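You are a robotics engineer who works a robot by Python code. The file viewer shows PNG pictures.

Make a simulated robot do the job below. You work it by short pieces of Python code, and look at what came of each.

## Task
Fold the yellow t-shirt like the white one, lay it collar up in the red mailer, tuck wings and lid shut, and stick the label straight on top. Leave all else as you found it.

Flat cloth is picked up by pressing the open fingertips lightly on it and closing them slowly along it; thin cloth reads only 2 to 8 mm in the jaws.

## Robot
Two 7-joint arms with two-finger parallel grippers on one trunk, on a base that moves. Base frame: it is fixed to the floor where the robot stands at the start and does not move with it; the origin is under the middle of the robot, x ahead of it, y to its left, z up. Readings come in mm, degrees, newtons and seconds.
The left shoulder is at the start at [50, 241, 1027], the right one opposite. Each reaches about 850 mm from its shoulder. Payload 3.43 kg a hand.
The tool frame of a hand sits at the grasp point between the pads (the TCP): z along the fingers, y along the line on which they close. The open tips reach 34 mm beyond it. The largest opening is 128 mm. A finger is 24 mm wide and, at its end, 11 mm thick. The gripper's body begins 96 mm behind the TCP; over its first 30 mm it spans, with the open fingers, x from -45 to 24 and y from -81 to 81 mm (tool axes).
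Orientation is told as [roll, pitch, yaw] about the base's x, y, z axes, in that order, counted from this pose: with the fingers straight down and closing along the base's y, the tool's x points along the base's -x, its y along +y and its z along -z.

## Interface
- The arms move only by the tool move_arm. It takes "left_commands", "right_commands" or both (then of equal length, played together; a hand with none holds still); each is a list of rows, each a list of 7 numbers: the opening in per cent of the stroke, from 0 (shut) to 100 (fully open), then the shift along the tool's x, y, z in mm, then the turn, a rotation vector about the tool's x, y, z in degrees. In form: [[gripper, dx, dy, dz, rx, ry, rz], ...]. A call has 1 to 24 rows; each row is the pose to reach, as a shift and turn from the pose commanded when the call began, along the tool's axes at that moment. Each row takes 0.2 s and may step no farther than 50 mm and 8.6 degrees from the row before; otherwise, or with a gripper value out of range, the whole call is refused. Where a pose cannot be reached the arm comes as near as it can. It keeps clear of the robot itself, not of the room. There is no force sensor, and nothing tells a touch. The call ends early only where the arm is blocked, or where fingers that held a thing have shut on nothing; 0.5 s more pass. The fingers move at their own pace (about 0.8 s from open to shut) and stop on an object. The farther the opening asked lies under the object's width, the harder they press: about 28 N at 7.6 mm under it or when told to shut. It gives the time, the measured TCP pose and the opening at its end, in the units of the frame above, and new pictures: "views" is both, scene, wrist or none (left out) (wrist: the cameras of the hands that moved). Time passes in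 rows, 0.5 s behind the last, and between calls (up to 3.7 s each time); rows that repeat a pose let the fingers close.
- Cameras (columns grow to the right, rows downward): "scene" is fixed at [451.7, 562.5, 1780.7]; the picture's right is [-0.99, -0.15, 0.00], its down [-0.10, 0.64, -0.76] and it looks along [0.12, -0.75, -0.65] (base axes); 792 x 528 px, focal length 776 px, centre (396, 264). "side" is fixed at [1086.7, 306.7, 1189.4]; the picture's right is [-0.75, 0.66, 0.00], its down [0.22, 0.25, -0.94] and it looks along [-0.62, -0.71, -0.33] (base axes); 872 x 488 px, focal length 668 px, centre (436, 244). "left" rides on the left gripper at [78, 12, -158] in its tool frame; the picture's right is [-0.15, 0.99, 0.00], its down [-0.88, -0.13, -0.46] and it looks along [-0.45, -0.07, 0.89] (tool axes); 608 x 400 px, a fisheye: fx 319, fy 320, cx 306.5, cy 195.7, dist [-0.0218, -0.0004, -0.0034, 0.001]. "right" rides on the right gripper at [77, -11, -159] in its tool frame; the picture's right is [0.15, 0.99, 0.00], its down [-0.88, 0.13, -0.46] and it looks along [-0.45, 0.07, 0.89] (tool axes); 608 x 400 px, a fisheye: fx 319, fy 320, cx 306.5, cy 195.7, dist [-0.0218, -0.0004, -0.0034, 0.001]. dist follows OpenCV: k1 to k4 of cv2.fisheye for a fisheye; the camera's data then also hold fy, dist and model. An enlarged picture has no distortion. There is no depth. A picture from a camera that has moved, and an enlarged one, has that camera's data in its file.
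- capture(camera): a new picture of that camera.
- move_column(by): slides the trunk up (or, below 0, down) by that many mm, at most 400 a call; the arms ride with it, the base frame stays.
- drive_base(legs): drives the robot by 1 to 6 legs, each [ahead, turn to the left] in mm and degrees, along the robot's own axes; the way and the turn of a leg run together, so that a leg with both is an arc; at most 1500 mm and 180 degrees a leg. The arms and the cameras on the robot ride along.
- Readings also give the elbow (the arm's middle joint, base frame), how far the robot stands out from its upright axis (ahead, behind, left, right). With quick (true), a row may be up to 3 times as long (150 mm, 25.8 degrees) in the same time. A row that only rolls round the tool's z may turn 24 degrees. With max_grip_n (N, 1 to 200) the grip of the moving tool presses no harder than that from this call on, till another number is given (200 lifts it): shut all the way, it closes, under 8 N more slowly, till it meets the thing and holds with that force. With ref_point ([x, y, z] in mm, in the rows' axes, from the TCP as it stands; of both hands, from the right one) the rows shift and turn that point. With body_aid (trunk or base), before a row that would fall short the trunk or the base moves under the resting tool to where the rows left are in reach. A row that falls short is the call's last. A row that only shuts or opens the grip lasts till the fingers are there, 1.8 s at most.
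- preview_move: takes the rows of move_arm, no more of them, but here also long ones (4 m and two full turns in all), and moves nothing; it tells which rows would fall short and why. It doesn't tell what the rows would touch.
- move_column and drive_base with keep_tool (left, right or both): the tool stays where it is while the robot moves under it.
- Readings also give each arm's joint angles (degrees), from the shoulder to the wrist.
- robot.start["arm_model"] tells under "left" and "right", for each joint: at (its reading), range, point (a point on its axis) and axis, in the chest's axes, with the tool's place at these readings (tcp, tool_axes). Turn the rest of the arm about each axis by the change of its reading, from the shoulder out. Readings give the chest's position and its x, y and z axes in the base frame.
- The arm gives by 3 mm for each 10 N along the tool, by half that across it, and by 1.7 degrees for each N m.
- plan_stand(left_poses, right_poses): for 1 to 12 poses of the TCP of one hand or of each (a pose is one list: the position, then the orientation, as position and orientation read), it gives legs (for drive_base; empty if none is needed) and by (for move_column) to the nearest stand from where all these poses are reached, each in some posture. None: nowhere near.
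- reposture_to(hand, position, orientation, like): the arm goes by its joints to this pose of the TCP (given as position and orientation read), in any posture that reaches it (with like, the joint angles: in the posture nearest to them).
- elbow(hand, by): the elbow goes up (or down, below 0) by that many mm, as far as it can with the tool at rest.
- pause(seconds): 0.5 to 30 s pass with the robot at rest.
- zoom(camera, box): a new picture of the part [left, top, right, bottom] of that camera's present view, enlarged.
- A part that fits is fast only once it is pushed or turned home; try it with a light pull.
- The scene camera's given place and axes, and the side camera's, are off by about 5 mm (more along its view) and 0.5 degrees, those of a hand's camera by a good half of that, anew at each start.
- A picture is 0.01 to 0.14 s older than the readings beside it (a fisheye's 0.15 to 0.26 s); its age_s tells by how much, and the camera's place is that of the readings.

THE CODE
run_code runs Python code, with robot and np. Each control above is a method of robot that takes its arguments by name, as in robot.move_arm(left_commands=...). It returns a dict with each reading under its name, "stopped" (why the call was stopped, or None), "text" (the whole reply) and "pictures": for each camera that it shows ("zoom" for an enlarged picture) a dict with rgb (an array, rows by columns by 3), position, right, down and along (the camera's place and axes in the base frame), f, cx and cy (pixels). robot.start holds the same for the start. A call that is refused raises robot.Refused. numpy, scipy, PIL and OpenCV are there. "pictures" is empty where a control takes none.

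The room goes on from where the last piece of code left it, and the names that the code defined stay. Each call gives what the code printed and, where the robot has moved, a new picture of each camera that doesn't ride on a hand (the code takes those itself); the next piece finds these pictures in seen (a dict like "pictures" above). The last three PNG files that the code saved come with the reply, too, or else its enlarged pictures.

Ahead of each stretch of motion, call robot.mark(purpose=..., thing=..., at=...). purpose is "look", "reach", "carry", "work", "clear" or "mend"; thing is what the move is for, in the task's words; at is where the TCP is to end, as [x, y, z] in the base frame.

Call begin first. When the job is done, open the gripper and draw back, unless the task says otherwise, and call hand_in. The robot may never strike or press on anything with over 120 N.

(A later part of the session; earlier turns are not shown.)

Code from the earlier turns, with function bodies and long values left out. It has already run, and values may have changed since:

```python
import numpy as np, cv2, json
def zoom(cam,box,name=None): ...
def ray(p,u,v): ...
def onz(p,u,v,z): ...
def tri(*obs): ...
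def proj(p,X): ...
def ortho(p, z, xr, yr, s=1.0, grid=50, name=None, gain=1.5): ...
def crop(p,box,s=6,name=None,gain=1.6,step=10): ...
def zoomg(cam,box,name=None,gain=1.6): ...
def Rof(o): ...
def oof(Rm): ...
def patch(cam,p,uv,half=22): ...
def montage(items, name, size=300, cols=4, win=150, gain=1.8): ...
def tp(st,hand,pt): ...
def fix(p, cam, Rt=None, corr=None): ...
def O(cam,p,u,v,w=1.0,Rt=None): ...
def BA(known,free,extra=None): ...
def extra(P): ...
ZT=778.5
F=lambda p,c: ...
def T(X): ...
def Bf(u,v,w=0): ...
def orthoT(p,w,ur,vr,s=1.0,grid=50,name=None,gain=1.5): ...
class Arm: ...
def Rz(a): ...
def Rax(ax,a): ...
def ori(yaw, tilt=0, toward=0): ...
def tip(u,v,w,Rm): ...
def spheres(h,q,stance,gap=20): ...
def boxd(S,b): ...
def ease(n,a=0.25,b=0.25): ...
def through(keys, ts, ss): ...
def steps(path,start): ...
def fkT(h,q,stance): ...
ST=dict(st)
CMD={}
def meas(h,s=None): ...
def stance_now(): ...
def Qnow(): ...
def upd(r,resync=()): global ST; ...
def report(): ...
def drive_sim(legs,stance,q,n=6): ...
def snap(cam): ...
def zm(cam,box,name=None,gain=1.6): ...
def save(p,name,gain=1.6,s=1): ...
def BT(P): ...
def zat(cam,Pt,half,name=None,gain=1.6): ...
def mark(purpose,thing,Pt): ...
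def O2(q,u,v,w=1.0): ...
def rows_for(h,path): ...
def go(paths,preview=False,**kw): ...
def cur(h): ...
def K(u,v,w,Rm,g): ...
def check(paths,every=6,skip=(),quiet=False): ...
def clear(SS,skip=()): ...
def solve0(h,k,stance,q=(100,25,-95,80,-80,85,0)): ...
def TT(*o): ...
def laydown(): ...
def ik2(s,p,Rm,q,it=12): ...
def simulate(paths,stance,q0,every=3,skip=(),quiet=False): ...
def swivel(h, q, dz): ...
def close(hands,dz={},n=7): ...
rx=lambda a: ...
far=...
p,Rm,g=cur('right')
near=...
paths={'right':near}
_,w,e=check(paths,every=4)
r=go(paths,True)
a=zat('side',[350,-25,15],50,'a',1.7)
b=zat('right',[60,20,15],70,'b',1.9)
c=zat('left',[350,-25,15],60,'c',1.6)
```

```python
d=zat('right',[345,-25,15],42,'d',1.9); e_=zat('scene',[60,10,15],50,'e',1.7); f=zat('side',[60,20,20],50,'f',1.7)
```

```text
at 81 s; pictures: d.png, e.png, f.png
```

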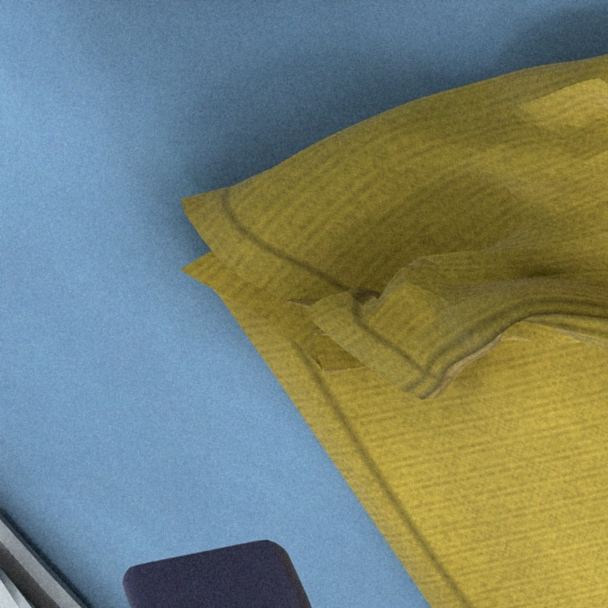

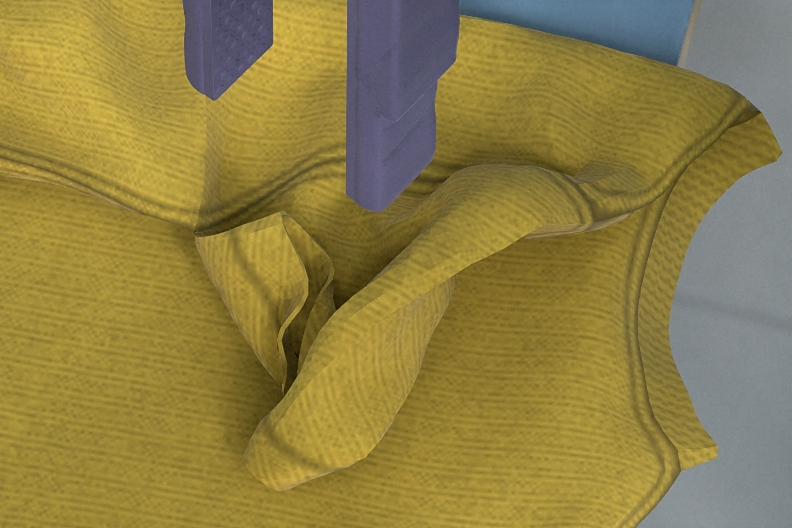

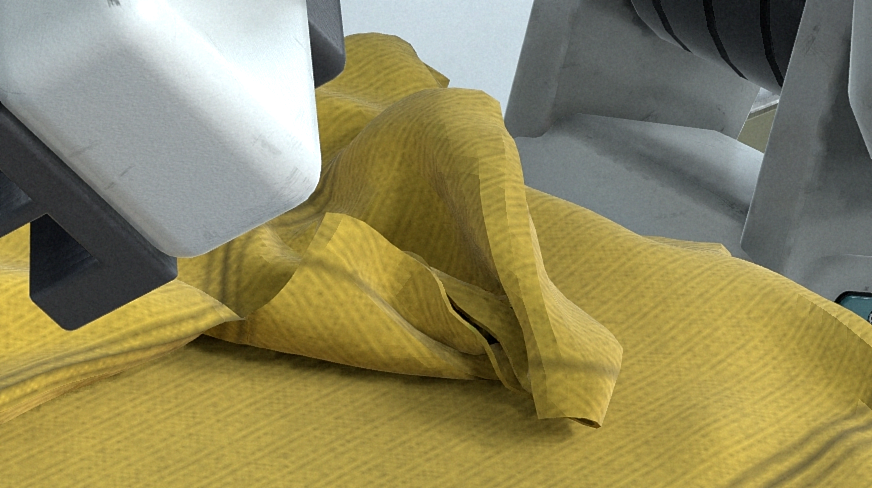

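```python
print('corner',TT((a,553,316),(d,425,399),(c,263,433)))
print('pleat tip',TT((a,459,168),(d,307,311),(c,373,293)))
print('hump',TT((a,785,86),(d,535,320)))
print('fold front',TT((a,253,207),(d,183,198),(c,368,156)),'fold back',TT((a,251,228),(d,183,270),(c,299,155)))
print('sleeve tip',TT((e_,280,488),(f,600,427),(b,275,583)))
print('armpit',TT((e_,197,234),(f,243,320),(b,72,387)))
print('sleeve low corner',TT((e_,283,212),(f,328,213),(b,163,345)))
print('shoulder pt',TT((e_,600,224),(b,478,128)))
print('collar L',TT((e_,717,452),(f,722,245)),'collar R',TT((e_,781,155),(f,449,80)))
# the arch: walk along its near edge in the hand picture and find the height that matches the scene picture
for uv in((440,215),(400,320),(370,388),(335,430)):
    print(uv,[ (w,T(onz(b,*uv,ZT+w)).round()[:2].tolist(),proj(e_,onz(b,*uv,ZT+w))[0].round().tolist(),proj(f,onz(b,*uv,ZT+w))[0].round().tolist()) for w in(25,35,45,55)])
```

```text
corner (array([337.8,  -1.6,  12.7]), [2.2, 3.6, 2.2])
pleat tip (array([341.2, -33.3,  27.6]), [0.7, 1.7, 1.0])
hump (array([278.1, -14.8,  33.9]), [1.8, 1.8])
fold front (array([371. , -69.1,   8.9]), [0.4, 1.8, 1.5]) fold back (array([377.7, -52.1,  16.4]), [0.2, 1.8, 1.5])
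sleeve tip (array([76.5, 82.9, 11. ]), [4.9, 2.2, 6.4])
armpit (array([116.3,  16.7,  17.1]), [1.1, 0.1, 1.1])
sleeve low corner (array([90.2, 12.6, 33.4]), [1.3, 1.7, 1.9])
shoulder pt (array([  8.7, -14.1,  21.2]), [1.9, 1.9])
collar L (array([-36.9,  26.1,  -9.8]), [0.6, 0.6]) collar R (array([-35.7, -68.3,  -3.4]), [0.6, 0.6])
(440, 215) [(25, [23.0, 1.0], [532.0, 251.0], [492.0, 148.0]), (35, [24.0, 0.0], [530.0, 226.0], [489.0, 111.0]), (45, [25.0, -1.0], [528.0, 201.0], [485.0, 73.0]), (55, [26.0, -2.0], [525.0, 175.0], [482.0, 35.0])]
(400, 320) [(25, [36.0, 21.0], [466.0, 299.0], [514.0, 198.0]), (35, [37.0, 20.0], [466.0, 273.0], [510.0, 158.0]), (45, [38.0, 18.0], [466.0, 246.0], [505.0, 118.0]), (55, [38.0, 16.0], [466.0, 218.0], [501.0, 77.0])]
(370, 388) [(25, [47.0, 35.0], [417.0, 331.0], [525.0, 235.0]), (35, [47.0, 33.0], [419.0, 304.0], [521.0, 193.0]), (45, [47.0, 30.0], [420.0, 275.0], [516.0, 151.0]), (55, [48.0, 28.0], [421.0, 247.0], [511.0, 108.0])]
(335, 430) [(25, [57.0, 42.0], [372.0, 346.0], [518.0, 263.0]), (35, [57.0, 40.0], [375.0, 317.0], [513.0, 219.0]), (45, [57.0, 37.0], [378.0, 288.0], [509.0, 175.0]), (55, [57.0, 35.0], [381.0, 260.0], [504.0, 132.0])]
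at 81 s; pictures: none, as the robot has not moved
```

```python
gL=K(320,-16,14,ori(172,20,-8),38); gR=K(38,13,22,ori(50),44)
paths={'left':through([cur('left'),K(316,-14,52,ori(168,23,-12),38),gL],[0,.7,1],ease(11,.2,.35)),'right':through([cur('right'),K(40,15,66,ori(52),44),gR],[0,.6,1],ease(11,.2,.35))}
_,w,e=check(paths,every=4); r=go(paths,True)
if 'every row' in r['text'] and w[0]>15:
    mark('mend','yellow t-shirt',paths['right'][-1][0]); go(paths)
    a=zm('left',[200,70,420,290],'a',1.6); b=zm('right',[200,70,420,290],'b',2.0); c=zat('side',[320,-16,20],50,'c',1.8)
```

```text
left 11 max step [15.   6.6]
right 11 max step [16.2  2.8]
0  l e0/0 q[  65   41  -84  101 -125   34   38] el[ 33 432 317] r e0/0 q[  96    6 -101  110  -87   78 -142] el[ 119 -250  451] [(59, 'l.body-r.body'), (87, 'r.body-trunk')]
4  l e0/0 q[  70   21  -85   93 -131   66   59] el[ 87 336 318] r e0/0 q[  93    8 -107  117  -95   74 -125] el[ 120 -261  430] [(59, 'l.wrist-r.body'), (63, 'r.body-trunk')]
8  l e0/0 q[  69    9  -87   77 -128   75   63] el[ 99 270 311] r e0/0 q[  88    7 -112  115 -102   71 -120] el[ 120 -258  402] [(61, 'r.body-trunk'), (67, 'l.fore-r.wrist')]
10  l e0/0 q[  69    8  -88   74 -128   74   63] el[ 97 265 307] r e0/0 q[  87    7 -113  115 -103   70 -119] el[ 119 -257  397] [(61, 'r.cam-trunk'), (69, 'l.fore-r.wrist')]
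worst (53, 'l.body-r.body') ik err 0.0
preview: every row is in reach
EXTRA ["left joints allow a turn about the tool's z of: [240.0, -130.0]", "right joints allow a turn about the tool's z of: [310.0, -50.0]"]
t 84.0 stopped None stance [-240.7    1.7    0.2  419.6]
left tip [319.7 -15.5  14.2] meas-cmd [-0.1  0.4  0.3] rot [0.1 0.3 0. ] gap 39.8 q [  68    7  -87   74 -128   75   62] el [ 97. 264. 306.]
right tip [37.7 13.  22.3] meas-cmd [-0.4  0.   0.3] rot [-0.1 -0.1 -0. ] gap 42.3 q [  87    7 -112  115 -103   71 -119] el [ 119. -257.  396.]
at 84 s; pictures: scene, side, a.png, b.png, c.png
```

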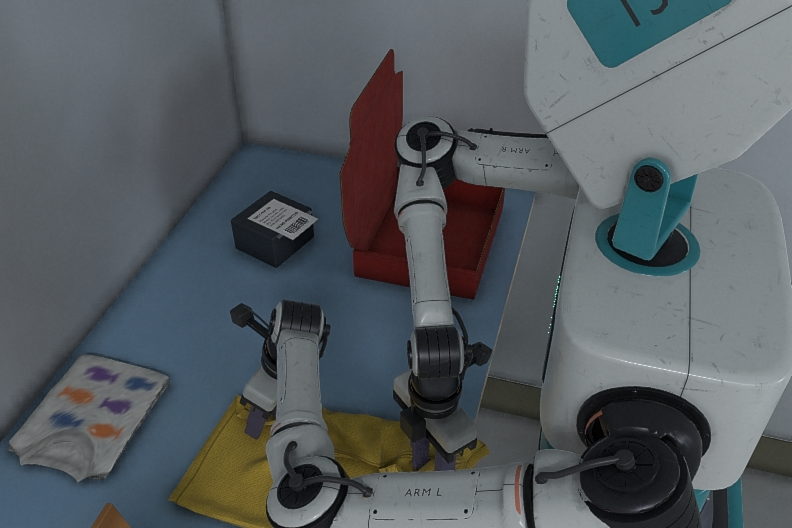

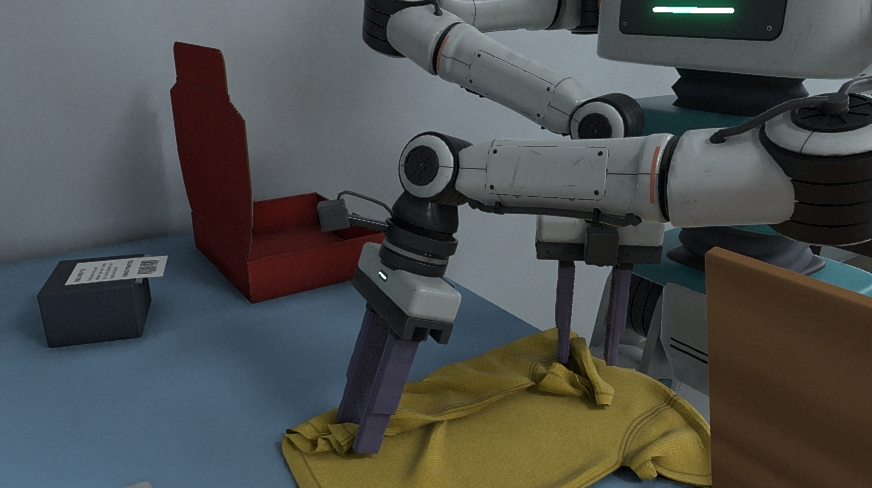

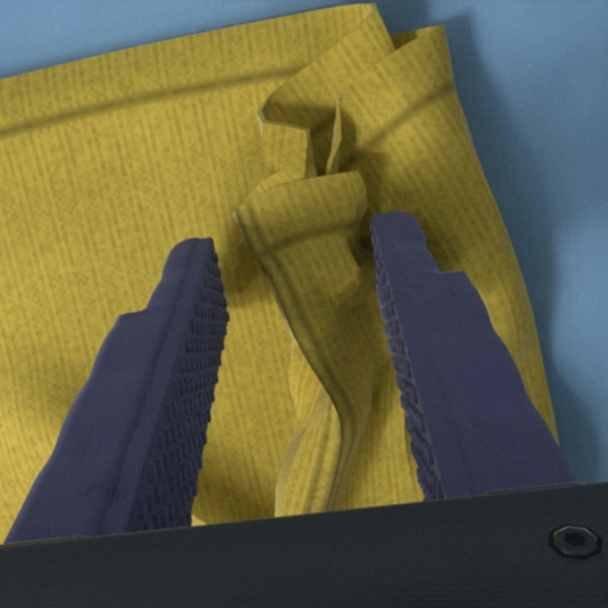

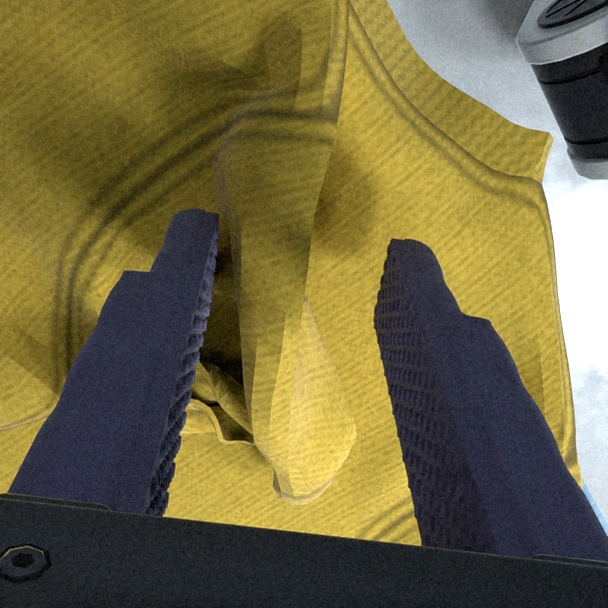

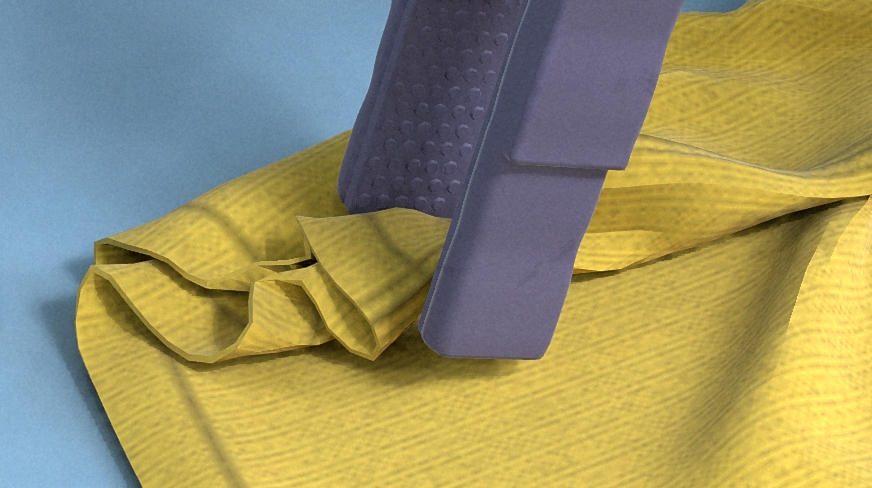

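```python
mark('mend','yellow t-shirt',CMD['right'][0])
close(('left','right'),{'left':-2},n=5)
far=[cur('left'),K(340,-35,42,ori(174,20,-6),0),K(368,-66,68,ori(178,20,-2),0)]
near=[cur('right'),K(31,-20,66,ori(55),0),K(24,-78,104,ori(60),0)]
ss=ease(11,.25,.3)*2
paths={'left':through(far,range(3),ss),'right':through(near,range(3),ss)}
_,w,e=check(paths,every=5); r=go(paths,True)
if 'every row' in r['text'] and w[0]>15 and min(ST['left_finger_gap'],ST['right_finger_gap'])>1.5:
    go(paths)
    rB=snap('right'); save(rB,'b',1.8,1.5); save(snap('left'),'c',1.6,1.5)
    a=zm('side',[240,250,720,488],'a',1.8)
```

```text
EXTRA ["left joints allow a turn about the tool's z of: [240.0, -130.0]", "right joints allow a turn about the tool's z of: [310.0, -50.0]"]
t 86.0 stopped None stance [-240.7    1.7    0.2  419.6]
left tip [319.5 -15.7  12.7] meas-cmd [-0.6  0.2  0.7] rot [ 0.2 -0.2 -0.1] gap 3.7 q [  68    8  -87   75 -129   74   63] el [ 97. 264. 304.]
right tip [37.6 13.  22.3] meas-cmd [-0.5  0.   0.3] rot [-0.1 -0.1 -0. ] gap 2.6 q [  87    7 -112  115 -103   71 -119] el [ 119. -257.  396.]
left 11 max step [11.9  1. ]
right 11 max step [16.8  1.2]
0  l e0/0 q[  68    7  -87   74 -129   74   63] el[ 97 263 305] r e0/0 q[  87    7 -112  115 -103   71 -120] el[ 119 -259  397] [(61, 'r.body-trunk'), (70, 'l.fore-r.wrist')]
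5  l e0/0 q[  72    1  -85   66 -126   77   61] el[104 231 324] r e0/0 q[  94   15 -109  125  -98   73 -125] el[ 114 -301  432] [(50, 'r.body-trunk'), (96, 'l.fore-r.wrist')]
10  l e0/0 q[  75   -8  -83   51 -125   77   59] el[103 183 341] r e0/0 q[  99   26 -108  135  -95   74 -132] el[  95 -358  457] [(42, 'r.body-trunk'), (119, 'l.fore-r.wrist')]
worst (42, 'r.body-trunk') ik err 0.0
preview: every row is in reach
EXTRA ["left joints allow a turn about the tool's z of: [230.0, -120.0]", "right joints allow a turn about the tool's z of: [300.0, -40.0]"]
t 88.8 stopped None stance [-240.7    1.7    0.2  419.6]
left tip [366.9 -66.5  68.2] meas-cmd [-0.9 -0.6  0.3] rot [0.1 0.2 0.1] gap 3.7 q [  75   -8  -83   51 -124   77   59] el [103. 181. 342.]
right tip [ 23.8 -78.3 104.4] meas-cmd [-0.1 -0.3  0.4] rot [ 0.1  0.2 -0.1] gap 2.6 q [  99   26 -109  135  -94   74 -132] el [  94. -359.  458.]
at 89 s; pictures: scene, side, b.png, c.png, a.png
```

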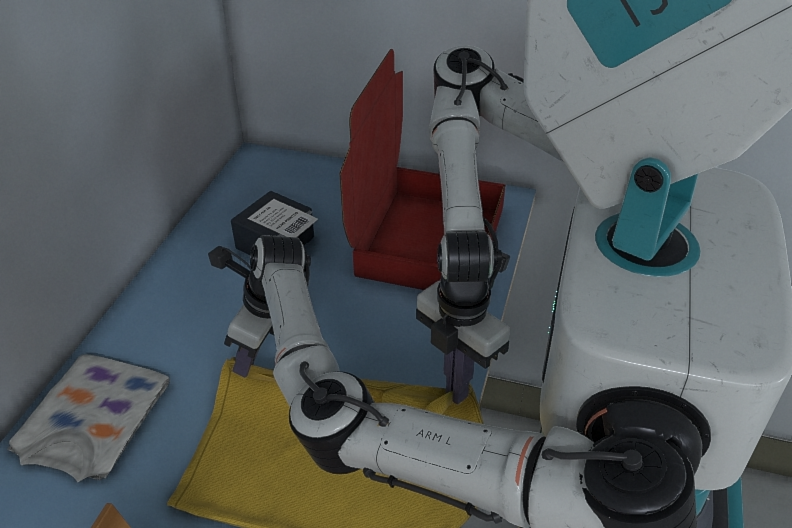

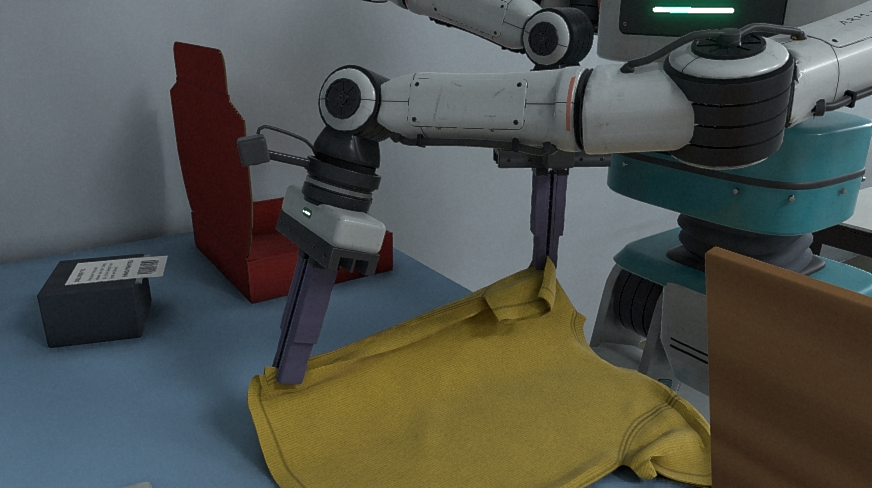

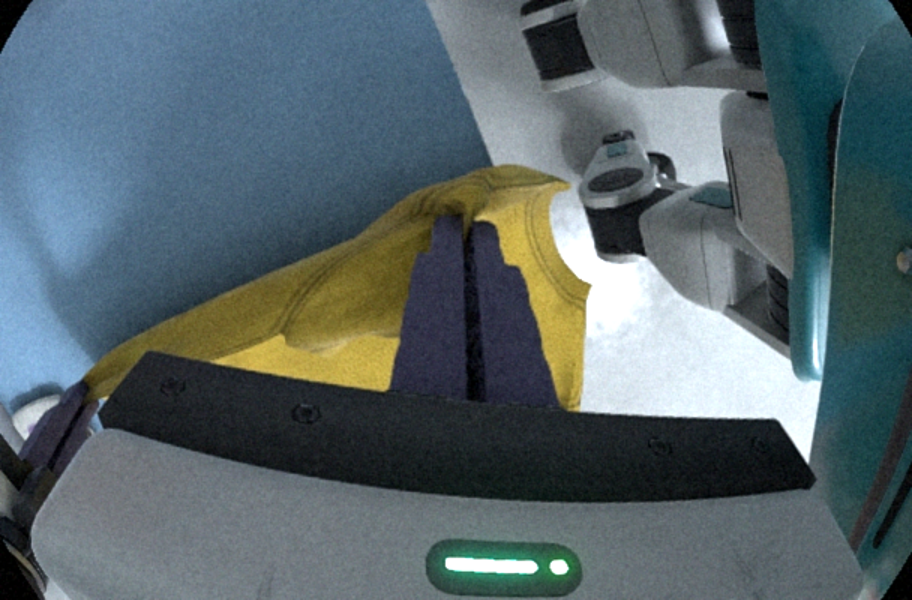

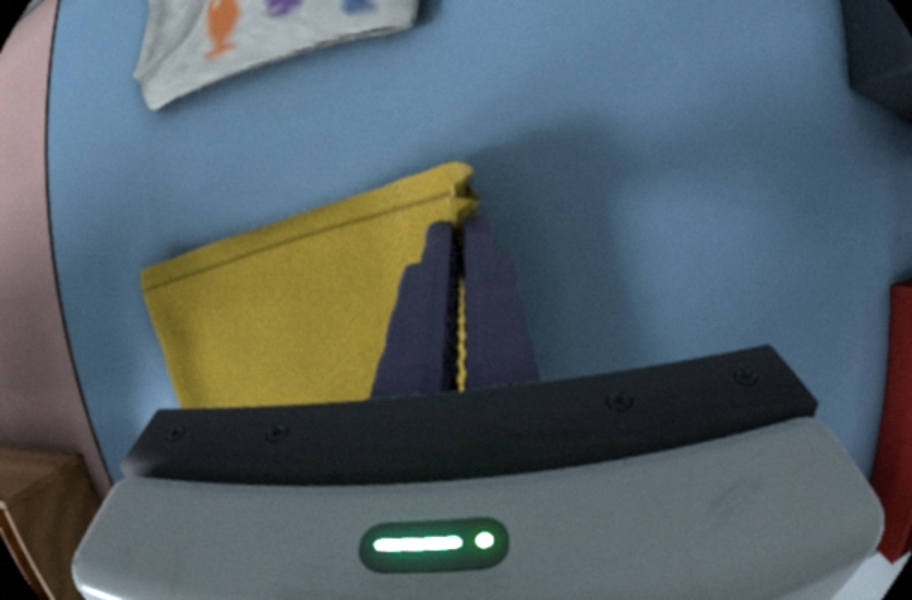

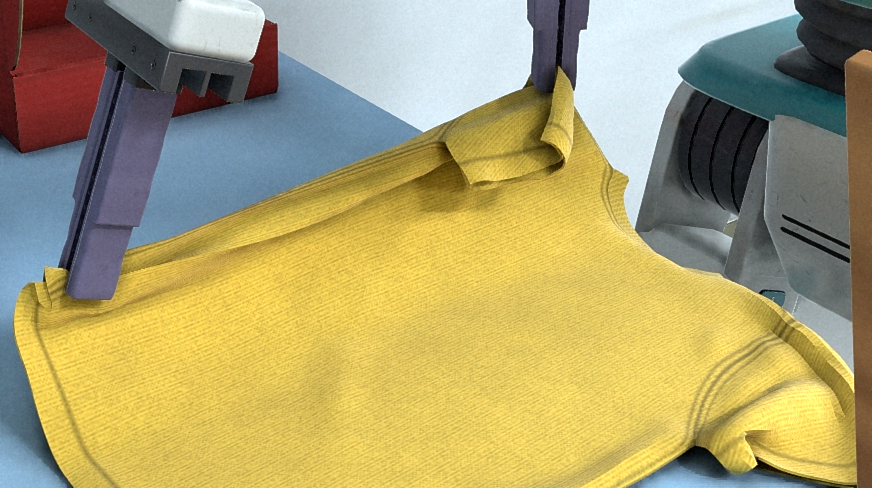

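```python
a=zm('side',[225,350,400,488],'a',1.7); b=zm('scene',[150,340,330,528],'b',1.7); c=zm('left',[80,70,360,250],'c',1.6)
```

```text
at 89 s; pictures: a.png, b.png, c.png
```

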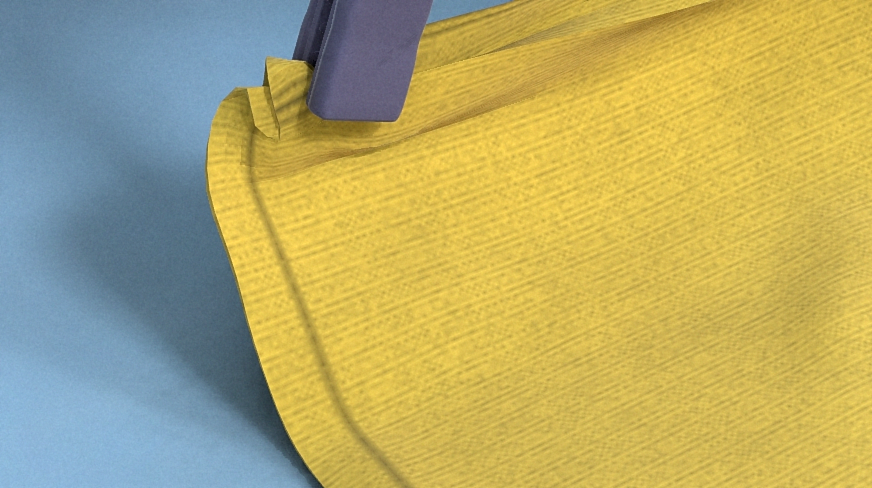

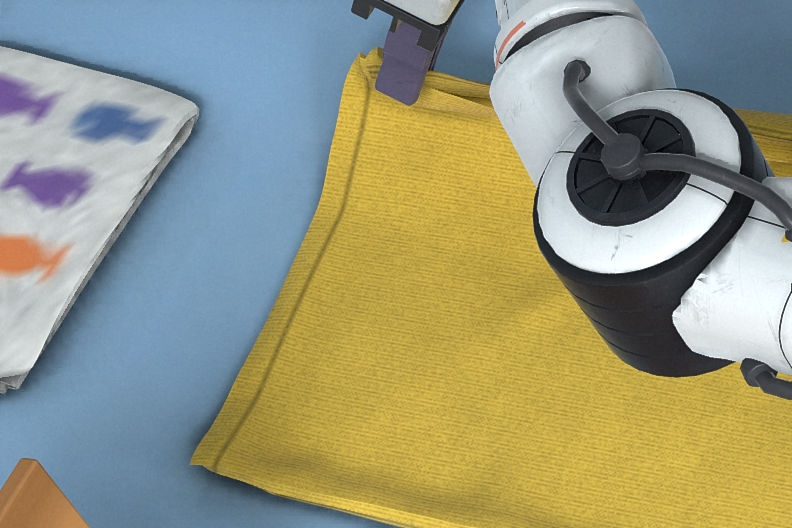

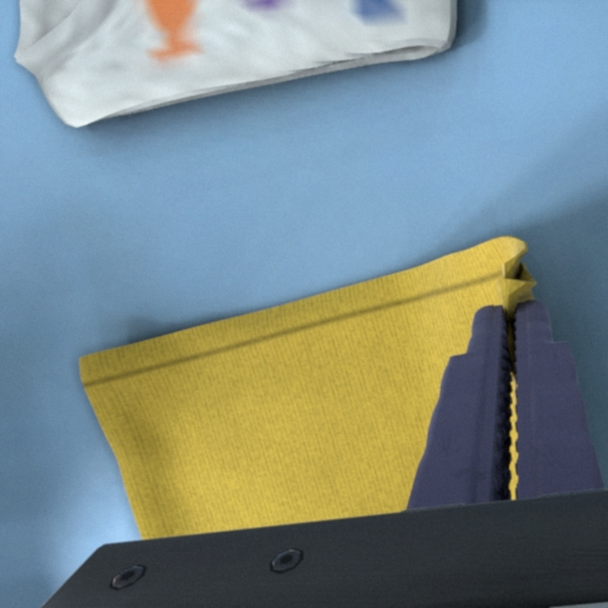

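```python
def dens(pl,n=30):
    pl=np.array(pl,float); return np.concatenate([np.linspace(p,q,n,endpoint=False) for p,q in zip(pl,pl[1:])]+[pl[-1:]])
def curve(pa,la,pb,lb,wr=(-20,140)):
    B=dens(lb); out=[]
    for uv in la:
        ws=np.arange(wr[0],wr[1],0.5); P=np.array([onz(pa,*uv,ZT+w) for w in ws]); pr=proj(pb,P)
        D=np.linalg.norm(pr[:,None]-B[None],axis=2).min(1); i=D.argmin(); out.append(np.r_[T(P[i]),D[i]])
    return np.array(out)
hemA=[(330,495),(322,485),(290,440),(262,365),(238,280),(215,215),(206,180),(208,130),(222,98),(234,88)]
hemB=[(191,463),(212,425),(250,345),(290,268),(316,212),(330,160),(337,115),(345,78),(360,54)]
hemC=[(80,356),(150,339),(220,320),(290,299),(350,285),(410,268),(460,250),(490,239),(508,236)]
C=curve(c,hemC,b,hemB); print(C); print(np.cumsum(np.r_[0,np.linalg.norm(np.diff(C[:,:3],axis=0),axis=1)]))
C=curve(a,hemA[1:],b,hemB); print(C)
print(TT((a,234,88),(b,360,54)),TT((b,191,463),(c,80,356)))
```

```text
[[390.2 158.4  15.5   3. ]
 [393.  124.2   9.5   0.3]
 [396.4  85.6   9.    0.4]
 [401.2  50.1   3.    0.1]
 [402.7  17.5   4.    0.3]
 [405.5 -14.8   6.    0.2]
 [406.8 -43.8  27.5   0.1]
 [406.4 -59.4  46.5   0.2]
 [404.4 -67.4  59.5   0.2]]
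[  0.   34.8  73.6 109.9 142.6 175.1 211.1 235.7 251.2]
[[404.6   0.3   3.    0.4]
 [406.2 -16.9   6.    0.4]
 [406.3 -33.7  18.5   0.5]
 [405.9 -48.1  36.    0.1]
 [406.4 -60.9  49.    0.5]
 [405.9 -67.5  56.    0.2]
 [401.3 -76.7  65.    0.1]
 [397.2 -74.6  74.5   2.6]
 [394.8 -71.1  78.5   1.9]]
(array([394.6, -70.7,  78.1]), [0.6, 0.6]) (array([389.6, 158.2,  15.3]), [0.7, 0.7])
at 89 s; pictures: none, as the robot has not moved
```

```python
Rf=CMD['left'][1]; Rn=CMD['right'][1]
far=[cur('left'),K(364,-101,38,Rf,0),K(363,-98,30,rx(-10)@Rf,0),K(362,-92,25,rx(-22)@Rf,0),K(361,-86,22,rx(-32)@Rf,0)]
near=[cur('right'),K(25,-108,72,Rn,0),K(26,-88,58,Rn,0),K(27,-66,42,Rn,0),K(28,-54,26,Rn,0)]
ss=ease(14,.2,.25)*4
paths={'left':through(far,range(5),ss),'right':through(near,range(5),ss)}
_,w,e=check(paths,every=5); r=go(paths,True)
if 'every row' in r['text'] and w[0]>15:
    mark('work','yellow t-shirt',paths['right'][-1][0]); go(paths)
    rB=snap('right'); save(rB,'b',1.8,1.5); orthoT(snap('scene'),8,(-80,450),(-200,230),2,name='o1',gain=1.6)
    a=zm('side',[240,270,720,488],'a',1.8)
```

```text
left 14 max step [16.7  4.2]
right 14 max step [15.3  0. ]
0  l e0/0 q[  74   -9  -83   50 -125   76   59] el[101 176 340] r e0/0 q[  99   27 -109  135  -95   74 -132] el[  93 -363  456] [(42, 'r.body-trunk'), (117, 'l.fore-r.wrist')]
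5  l e0/0 q[  70   -9  -83   49 -125   68   60] el[ 94 176 318] r e0/0 q[  94   29 -115  134 -103   71 -133] el[  91 -371  433] [(44, 'r.body-trunk'), (120, 'l.fore-r.wrist')]
10  l e0/0 q[  62    7  -76   65 -122   53   59] el[ 84 263 277] r e0/0 q[  90   20 -115  128 -106   70 -130] el[ 107 -329  410] [(45, 'r.body-trunk'), (97, 'l.body-table')]
13  l e0/0 q[  59   10  -74   67 -119   48   56] el[ 76 280 266] r e0/0 q[  89   19 -116  126 -107   70 -129] el[ 109 -323  404] [(46, 'r.body-trunk'), (85, 'l.body-table')]
worst (42, 'r.body-trunk') ik err 0.1
preview: every row is in reach
EXTRA ["left joints allow a turn about the tool's z of: [240.0, -150.0]", "right joints allow a turn about the tool's z of: [320.0, -50.0]"]
t 92.3 stopped None stance [-240.6    1.7    0.2  419.6]
left tip [360.5 -86.6  22.4] meas-cmd [-0.5 -0.6  0.4] rot [-0.1  0.1  0.1] gap 3.7 q [  59   10  -74   67 -119   48   56] el [ 77. 280. 266.]
right tip [ 27.6 -53.9  26.6] meas-cmd [-0.2  0.1  0.6] rot [ 0.   0.2 -0.2] gap 2.6 q [  88   19 -115  126 -107   70 -130] el [ 109. -325.  402.]
at 92 s; pictures: scene, side, b.png, o1.png, a.png
```

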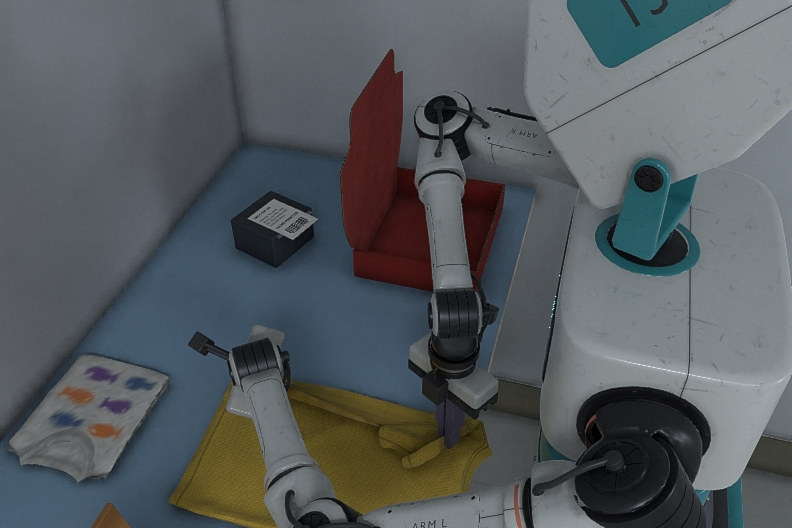

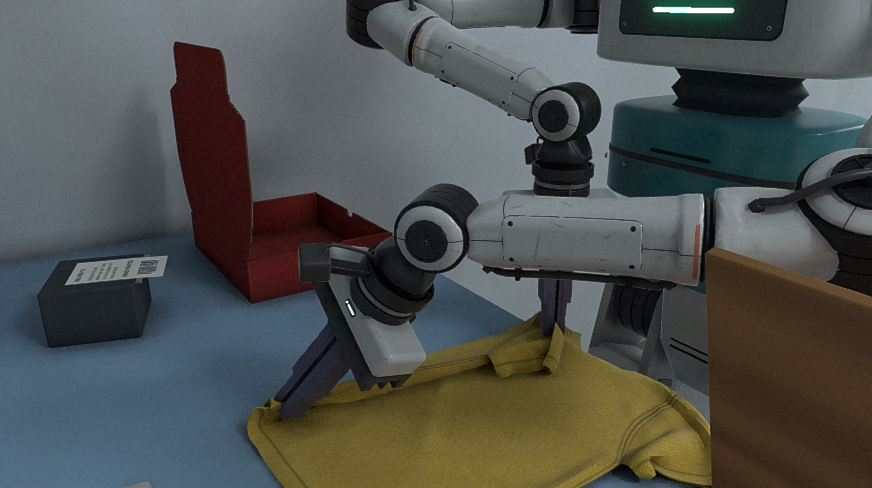

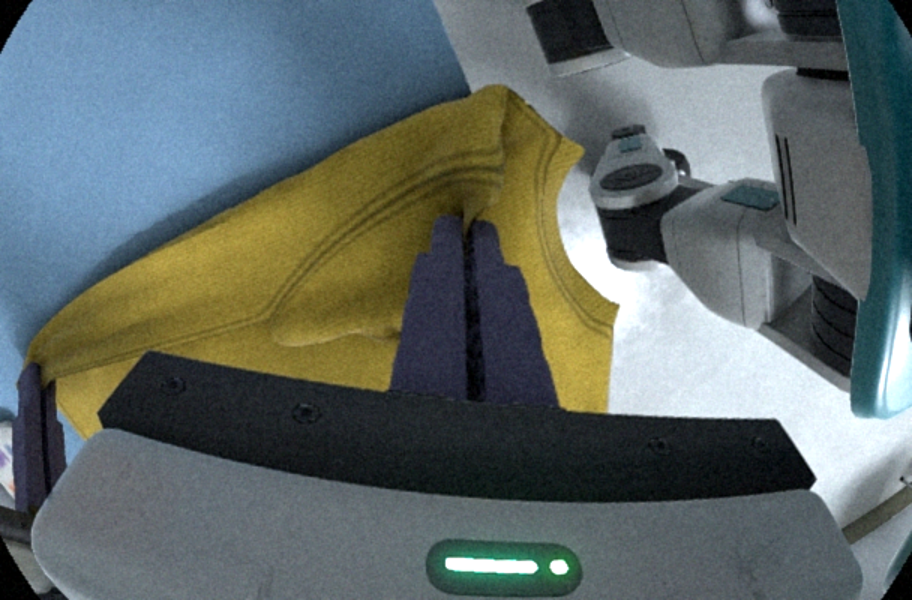

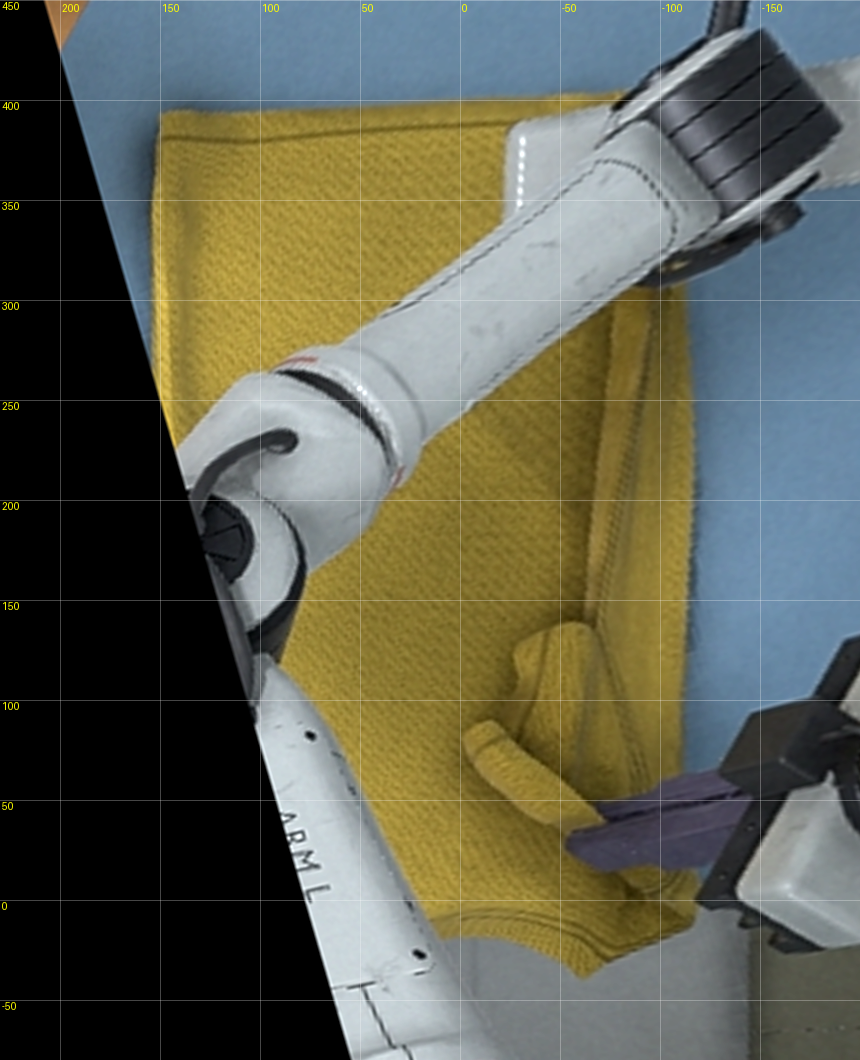

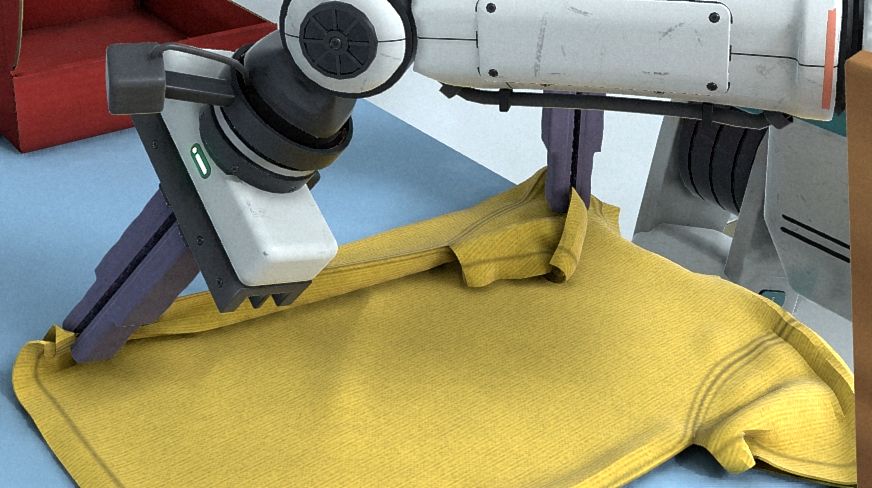

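```python
Rf=CMD['left'][1]; Rn=CMD['right'][1]
far=[K(360,-80,22,Rf,0),K(359,-72,22,Rf,0),K(358,-66,22,Rf,0),K(358,-63,22,Rf,10),K(358,-58,23,Rf,18),K(358,-48,23,Rf,20),K(358,-34,23,Rf,20),K(358,-18,26,Rf,20),K(356,-2,36,Rf,24),K(350,12,54,Rf,28),K(342,24,74,Rf,32),K(336,32,88,Rf,34),K(334,35,93,Rf,36)]
near=[K(28,-49,25,Rn,0),K(29,-42,23,Rn,0),K(29,-38,22,Rn,0),K(29,-37,22,Rn,0),K(29,-36,22,Rn,0),K(29,-35,23,Rn,14),K(29,-34,25,Rn,28),K(30,-33,32,Rn,36),K(32,-33,48,Rn,36),K(38,-35,70,Rn,36),K(46,-40,92,Rn,36),K(52,-44,106,Rn,36),K(54,-45,110,Rn,36)]
paths={'left':far,'right':near}
_,w,e=check(paths,every=6); r=go(paths,True)
if 'every row' in r['text'] and w[0]>15:
    mark('clear','yellow t-shirt',paths['right'][-1][0]); go(paths)
    rB=snap('right'); save(rB,'b',1.8,1.5); orthoT(rB,8,(-80,450),(-200,260),2,name='o1',gain=1.8)
    a=zm('side',[240,270,720,488],'a',1.8)
```

```text
left 13 max step [24.7  0. ]
right 13 max step [23.9  0. ]
0  l e0/0 q[  59   11  -74   68 -119   48   56] el[ 75 286 266] r e0/0 q[  88   18 -115  126 -107   71 -129] el[ 110 -318  400] [(46, 'r.body-trunk'), (85, 'l.body-table')]
6  l e0/0 q[  58   19  -73   74 -116   49   54] el[ 66 326 266] r e0/0 q[  87   16 -114  123 -106   71 -129] el[ 113 -304  398] [(47, 'r.body-trunk'), (86, 'l.body-table')]
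12  l e0/0 q[  61   34  -70   92 -111   56   56] el[ 46 400 295] r e0/0 q[  97   21 -105  126  -92   76 -136] el[ 105 -333  452] [(72, 'r.body-trunk'), (79, 'l.fore-binlid')]
worst (46, 'r.body-trunk') ik err 0.1
preview: every row is in reach
EXTRA ["left joints allow a turn about the tool's z of: [230.0, -160.0]", "right joints allow a turn about the tool's z of: [310.0, -30.0]"]
t 95.5 stopped None stance [-240.6    1.7    0.2  419.8]
left tip [333.5  35.5  93.6] meas-cmd [-0.5  0.6  0.5] rot [-0.2 -0.  -0.1] gap 36.0 q [  61   34  -70   92 -111   55   56] el [ 47. 402. 298.]
right tip [ 53.4 -45.2 110.5] meas-cmd [-0.5 -0.3  0.5] rot [0.1 0.3 0.2] gap 36.0 q [  97   22 -104  126  -91   76 -137] el [ 105. -334.  450.]
at 95 s; pictures: scene, side, b.png, o1.png, a.png
```

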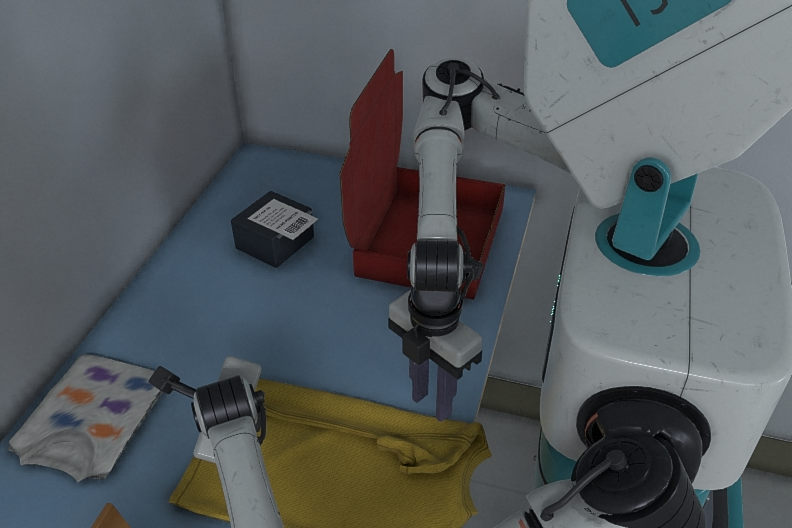

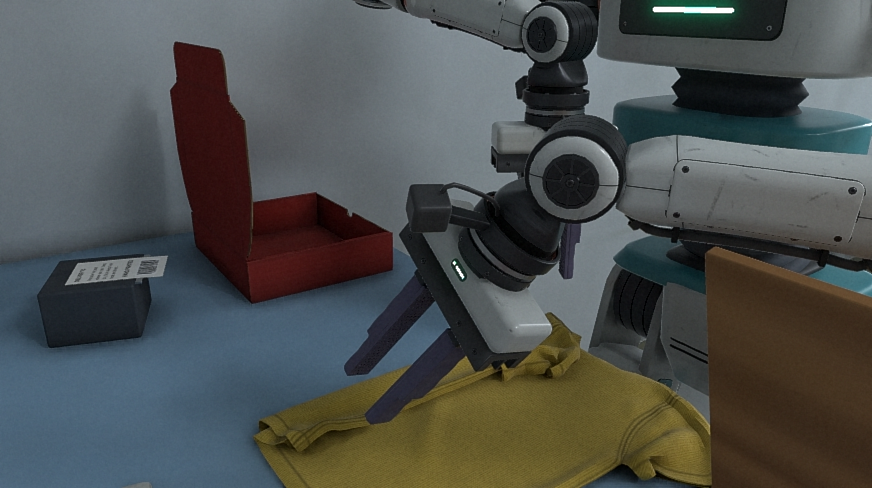

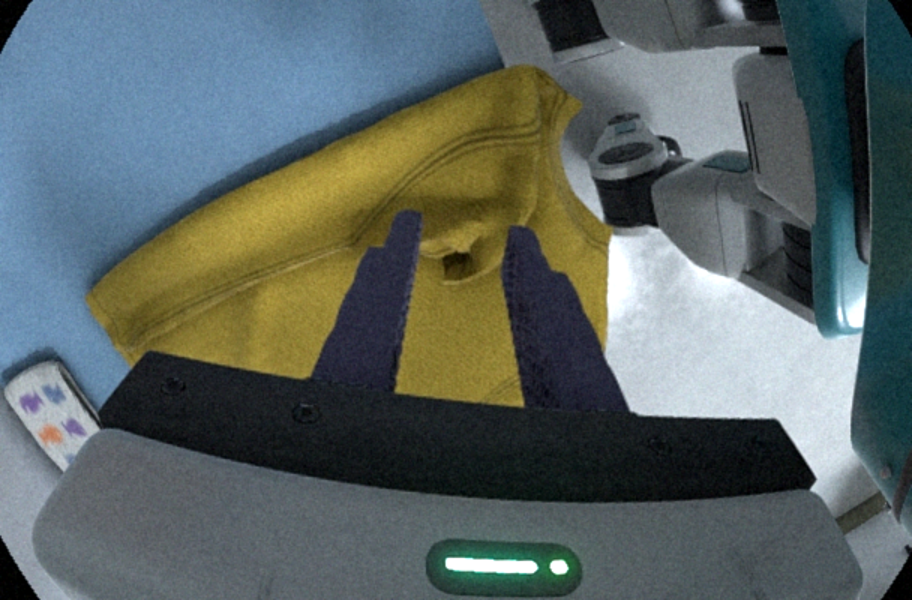

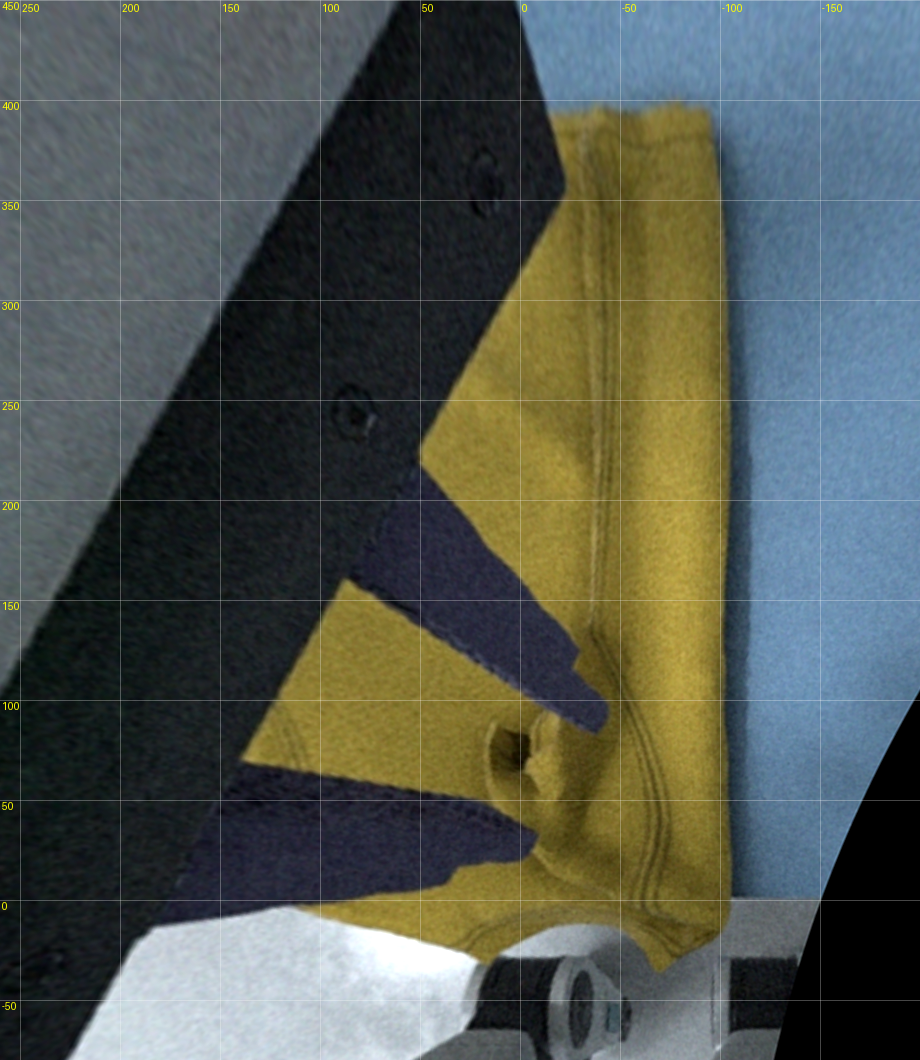

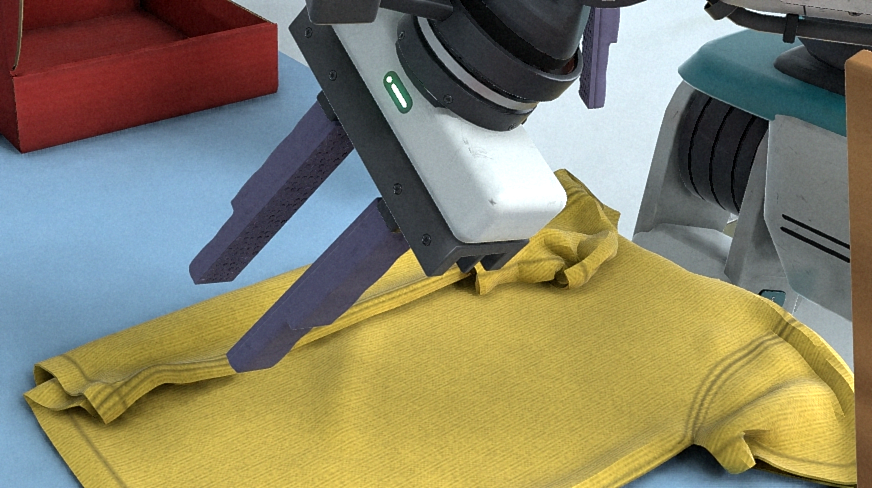

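```python
Rfar=ori(20,38,20); Rnear=ori(60)
preL=K(80,200,70,Rnear,38); preR=K(350,135,62,Rfar,38)
paths={'left':through([cur('left'),K(260,150,130,ori(125,22,-40),38),K(140,205,110,ori(80,6,-40),38),preL,preL],[0,.3,.6,.85,1],ease(22,.15,.2)),
       'right':through([cur('right'),K(110,-70,115,ori(50,5,20),38),K(240,-10,100,ori(33,22,20),38),preR],[0,.3,.65,1],ease(22,.15,.2))}
qq,w,e=check(paths,every=3); r=go(paths,True)
far=[preR,K(368,146,10,Rfar,38),K(366,122,38,Rfar,0),K(366,84,50,ori(12,30,12),0),K(366,62,40,ori(10,26,12),0),K(366,44,26,ori(10,24,20),0)]
near=[preL,K(76,200,3,Rnear,38),K(72,150,100,ori(35),0),K(70,68,138,ori(5),0),K(70,0,95,ori(-25),0),K(70,-52,30,ori(-45),0)]
pp={'right':through(far,range(6),np.linspace(0,5,21)),'left':through(near,range(6),np.linspace(0,5,21))}
simulate(pp,stance_now(),qq,every=4)
```

```text
left 22 max step [25.3 11.1]
right 22 max step [28.8  3.6]
0  l e0/0 q[  62   35  -71   93 -110   57   53] el[ 46 405 302] r e0/0 q[  97   22 -105  126  -92   76 -136] el[ 104 -337  451] [(73, 'r.body-trunk'), (77, 'l.fore-binlid')]
3  l e0/0 q[  69   42  -73  100 -105   66   29] el[ 36 438 337] r e0/0 q[  98   27 -105  127  -94   76 -135] el[  94 -360  454] [(66, 'l.body-binlid'), (89, 'r.body-trunk')]
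6  l e0/0 q[  74   49  -77  111 -107   74    6] el[ 17 466 363] r e0/0 q[  98   29 -105  124  -96   75 -134] el[  90 -371  454] [(64, 'l.body-binlid'), (118, 'r.cam-trunk')]
9  l e0/0 q[  76   56  -80  119 -102   79  -17] el[ -7 489 376] r e0/0 q[  97   28 -106  119 -103   71 -128] el[  92 -367  447] [(78, 'l.body-binlid'), (109, 'l.finger-bin')]
12  l e0/0 q[  76   57  -83  127 -102   85  -33] el[-13 494 378] r e0/0 q[  94   22 -106  109 -112   68 -121] el[ 104 -339  433] [(90, 'l.cam-r.body'), (91, 'l.finger-bin')]
15  l e0/0 q[  73   57  -88  132 -106   86  -39] el[-12 491 366] r e0/0 q[  89   15 -106   98 -121   64 -114] el[ 115 -299  411] [(79, 'l.body-r.body'), (90, 'l.finger-bin')]
18  l e0/0 q[  73   55  -89  132 -106   87  -43] el[ -7 487 363] r e0/0 q[  84    3 -106   82 -129   59 -108] el[ 118 -235  381] [(42, 'l.body-r.body'), (89, 'l.finger-bin')]
21  l e0/0 q[  73   55  -89  132 -106   87  -43] el[ -7 487 363] r e0/0 q[  81   -4 -106   71 -133   57 -105] el[ 113 -197  365] [(37, 'l.body-r.wrist'), (89, 'l.finger-bin')]
worst (37, 'l.body-r.wrist') ik err 0.0
preview: every row is in reach
0  l e0/0 q[  73   55  -89  132 -106   87  -43] el[ -7 487 363] r e0/0 q[  81   -4 -106   71 -133   57 -105] el[ 113 -197  365] [(37, 'l.body-r.wrist'), (89, 'l.finger-bin')]
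4  l e0/0 q[  65   54  -95  127 -117   80  -44] el[-10 481 335] r e0/0 q[  74  -10 -108   57 -134   49 -109] el[  99 -167  332] [(46, 'l.body-r.wrist'), (68, 'l.body-bin')]
8  l e0/0 q[  78   45  -89  132 -101   90  -58] el[ 37 449 372] r e0/0 q[  78   -4 -107   67 -133   53 -107] el[ 111 -200  352] [(34, 'l.body-r.wrist'), (65, 'l.cam-trunk')]
12  l e0/0 q[ 83  27 -86 126 -94  94 -77] el[ 92 367 389] r e0/0 q[  81   -2 -104   66 -122   60 -111] el[ 115 -207  367] [(53, 'l.body-r.fore'), (53, 'l.cam-trunk')]
16  l e0/0 q[  81   14  -92  115 -100   90 -104] el[110 298 369] r e0/0 q[  80    0 -103   64 -117   61 -115] el[ 115 -219  363] [(47, 'l.wrist-r.fore'), (67, 'l.cam-trunk')]
20  l e0/0 q[  76    4  -99  103 -106   84 -124] el[109 244 339] r e0/0 q[  79    4 -101   65 -114   58 -119] el[ 114 -241  355] [(41, 'l.wrist-r.fore'), (88, 'l.cam-trunk')]
worst (34, 'l.body-r.wrist') ik err 0.0
at 95 s; pictures: scene, side
```

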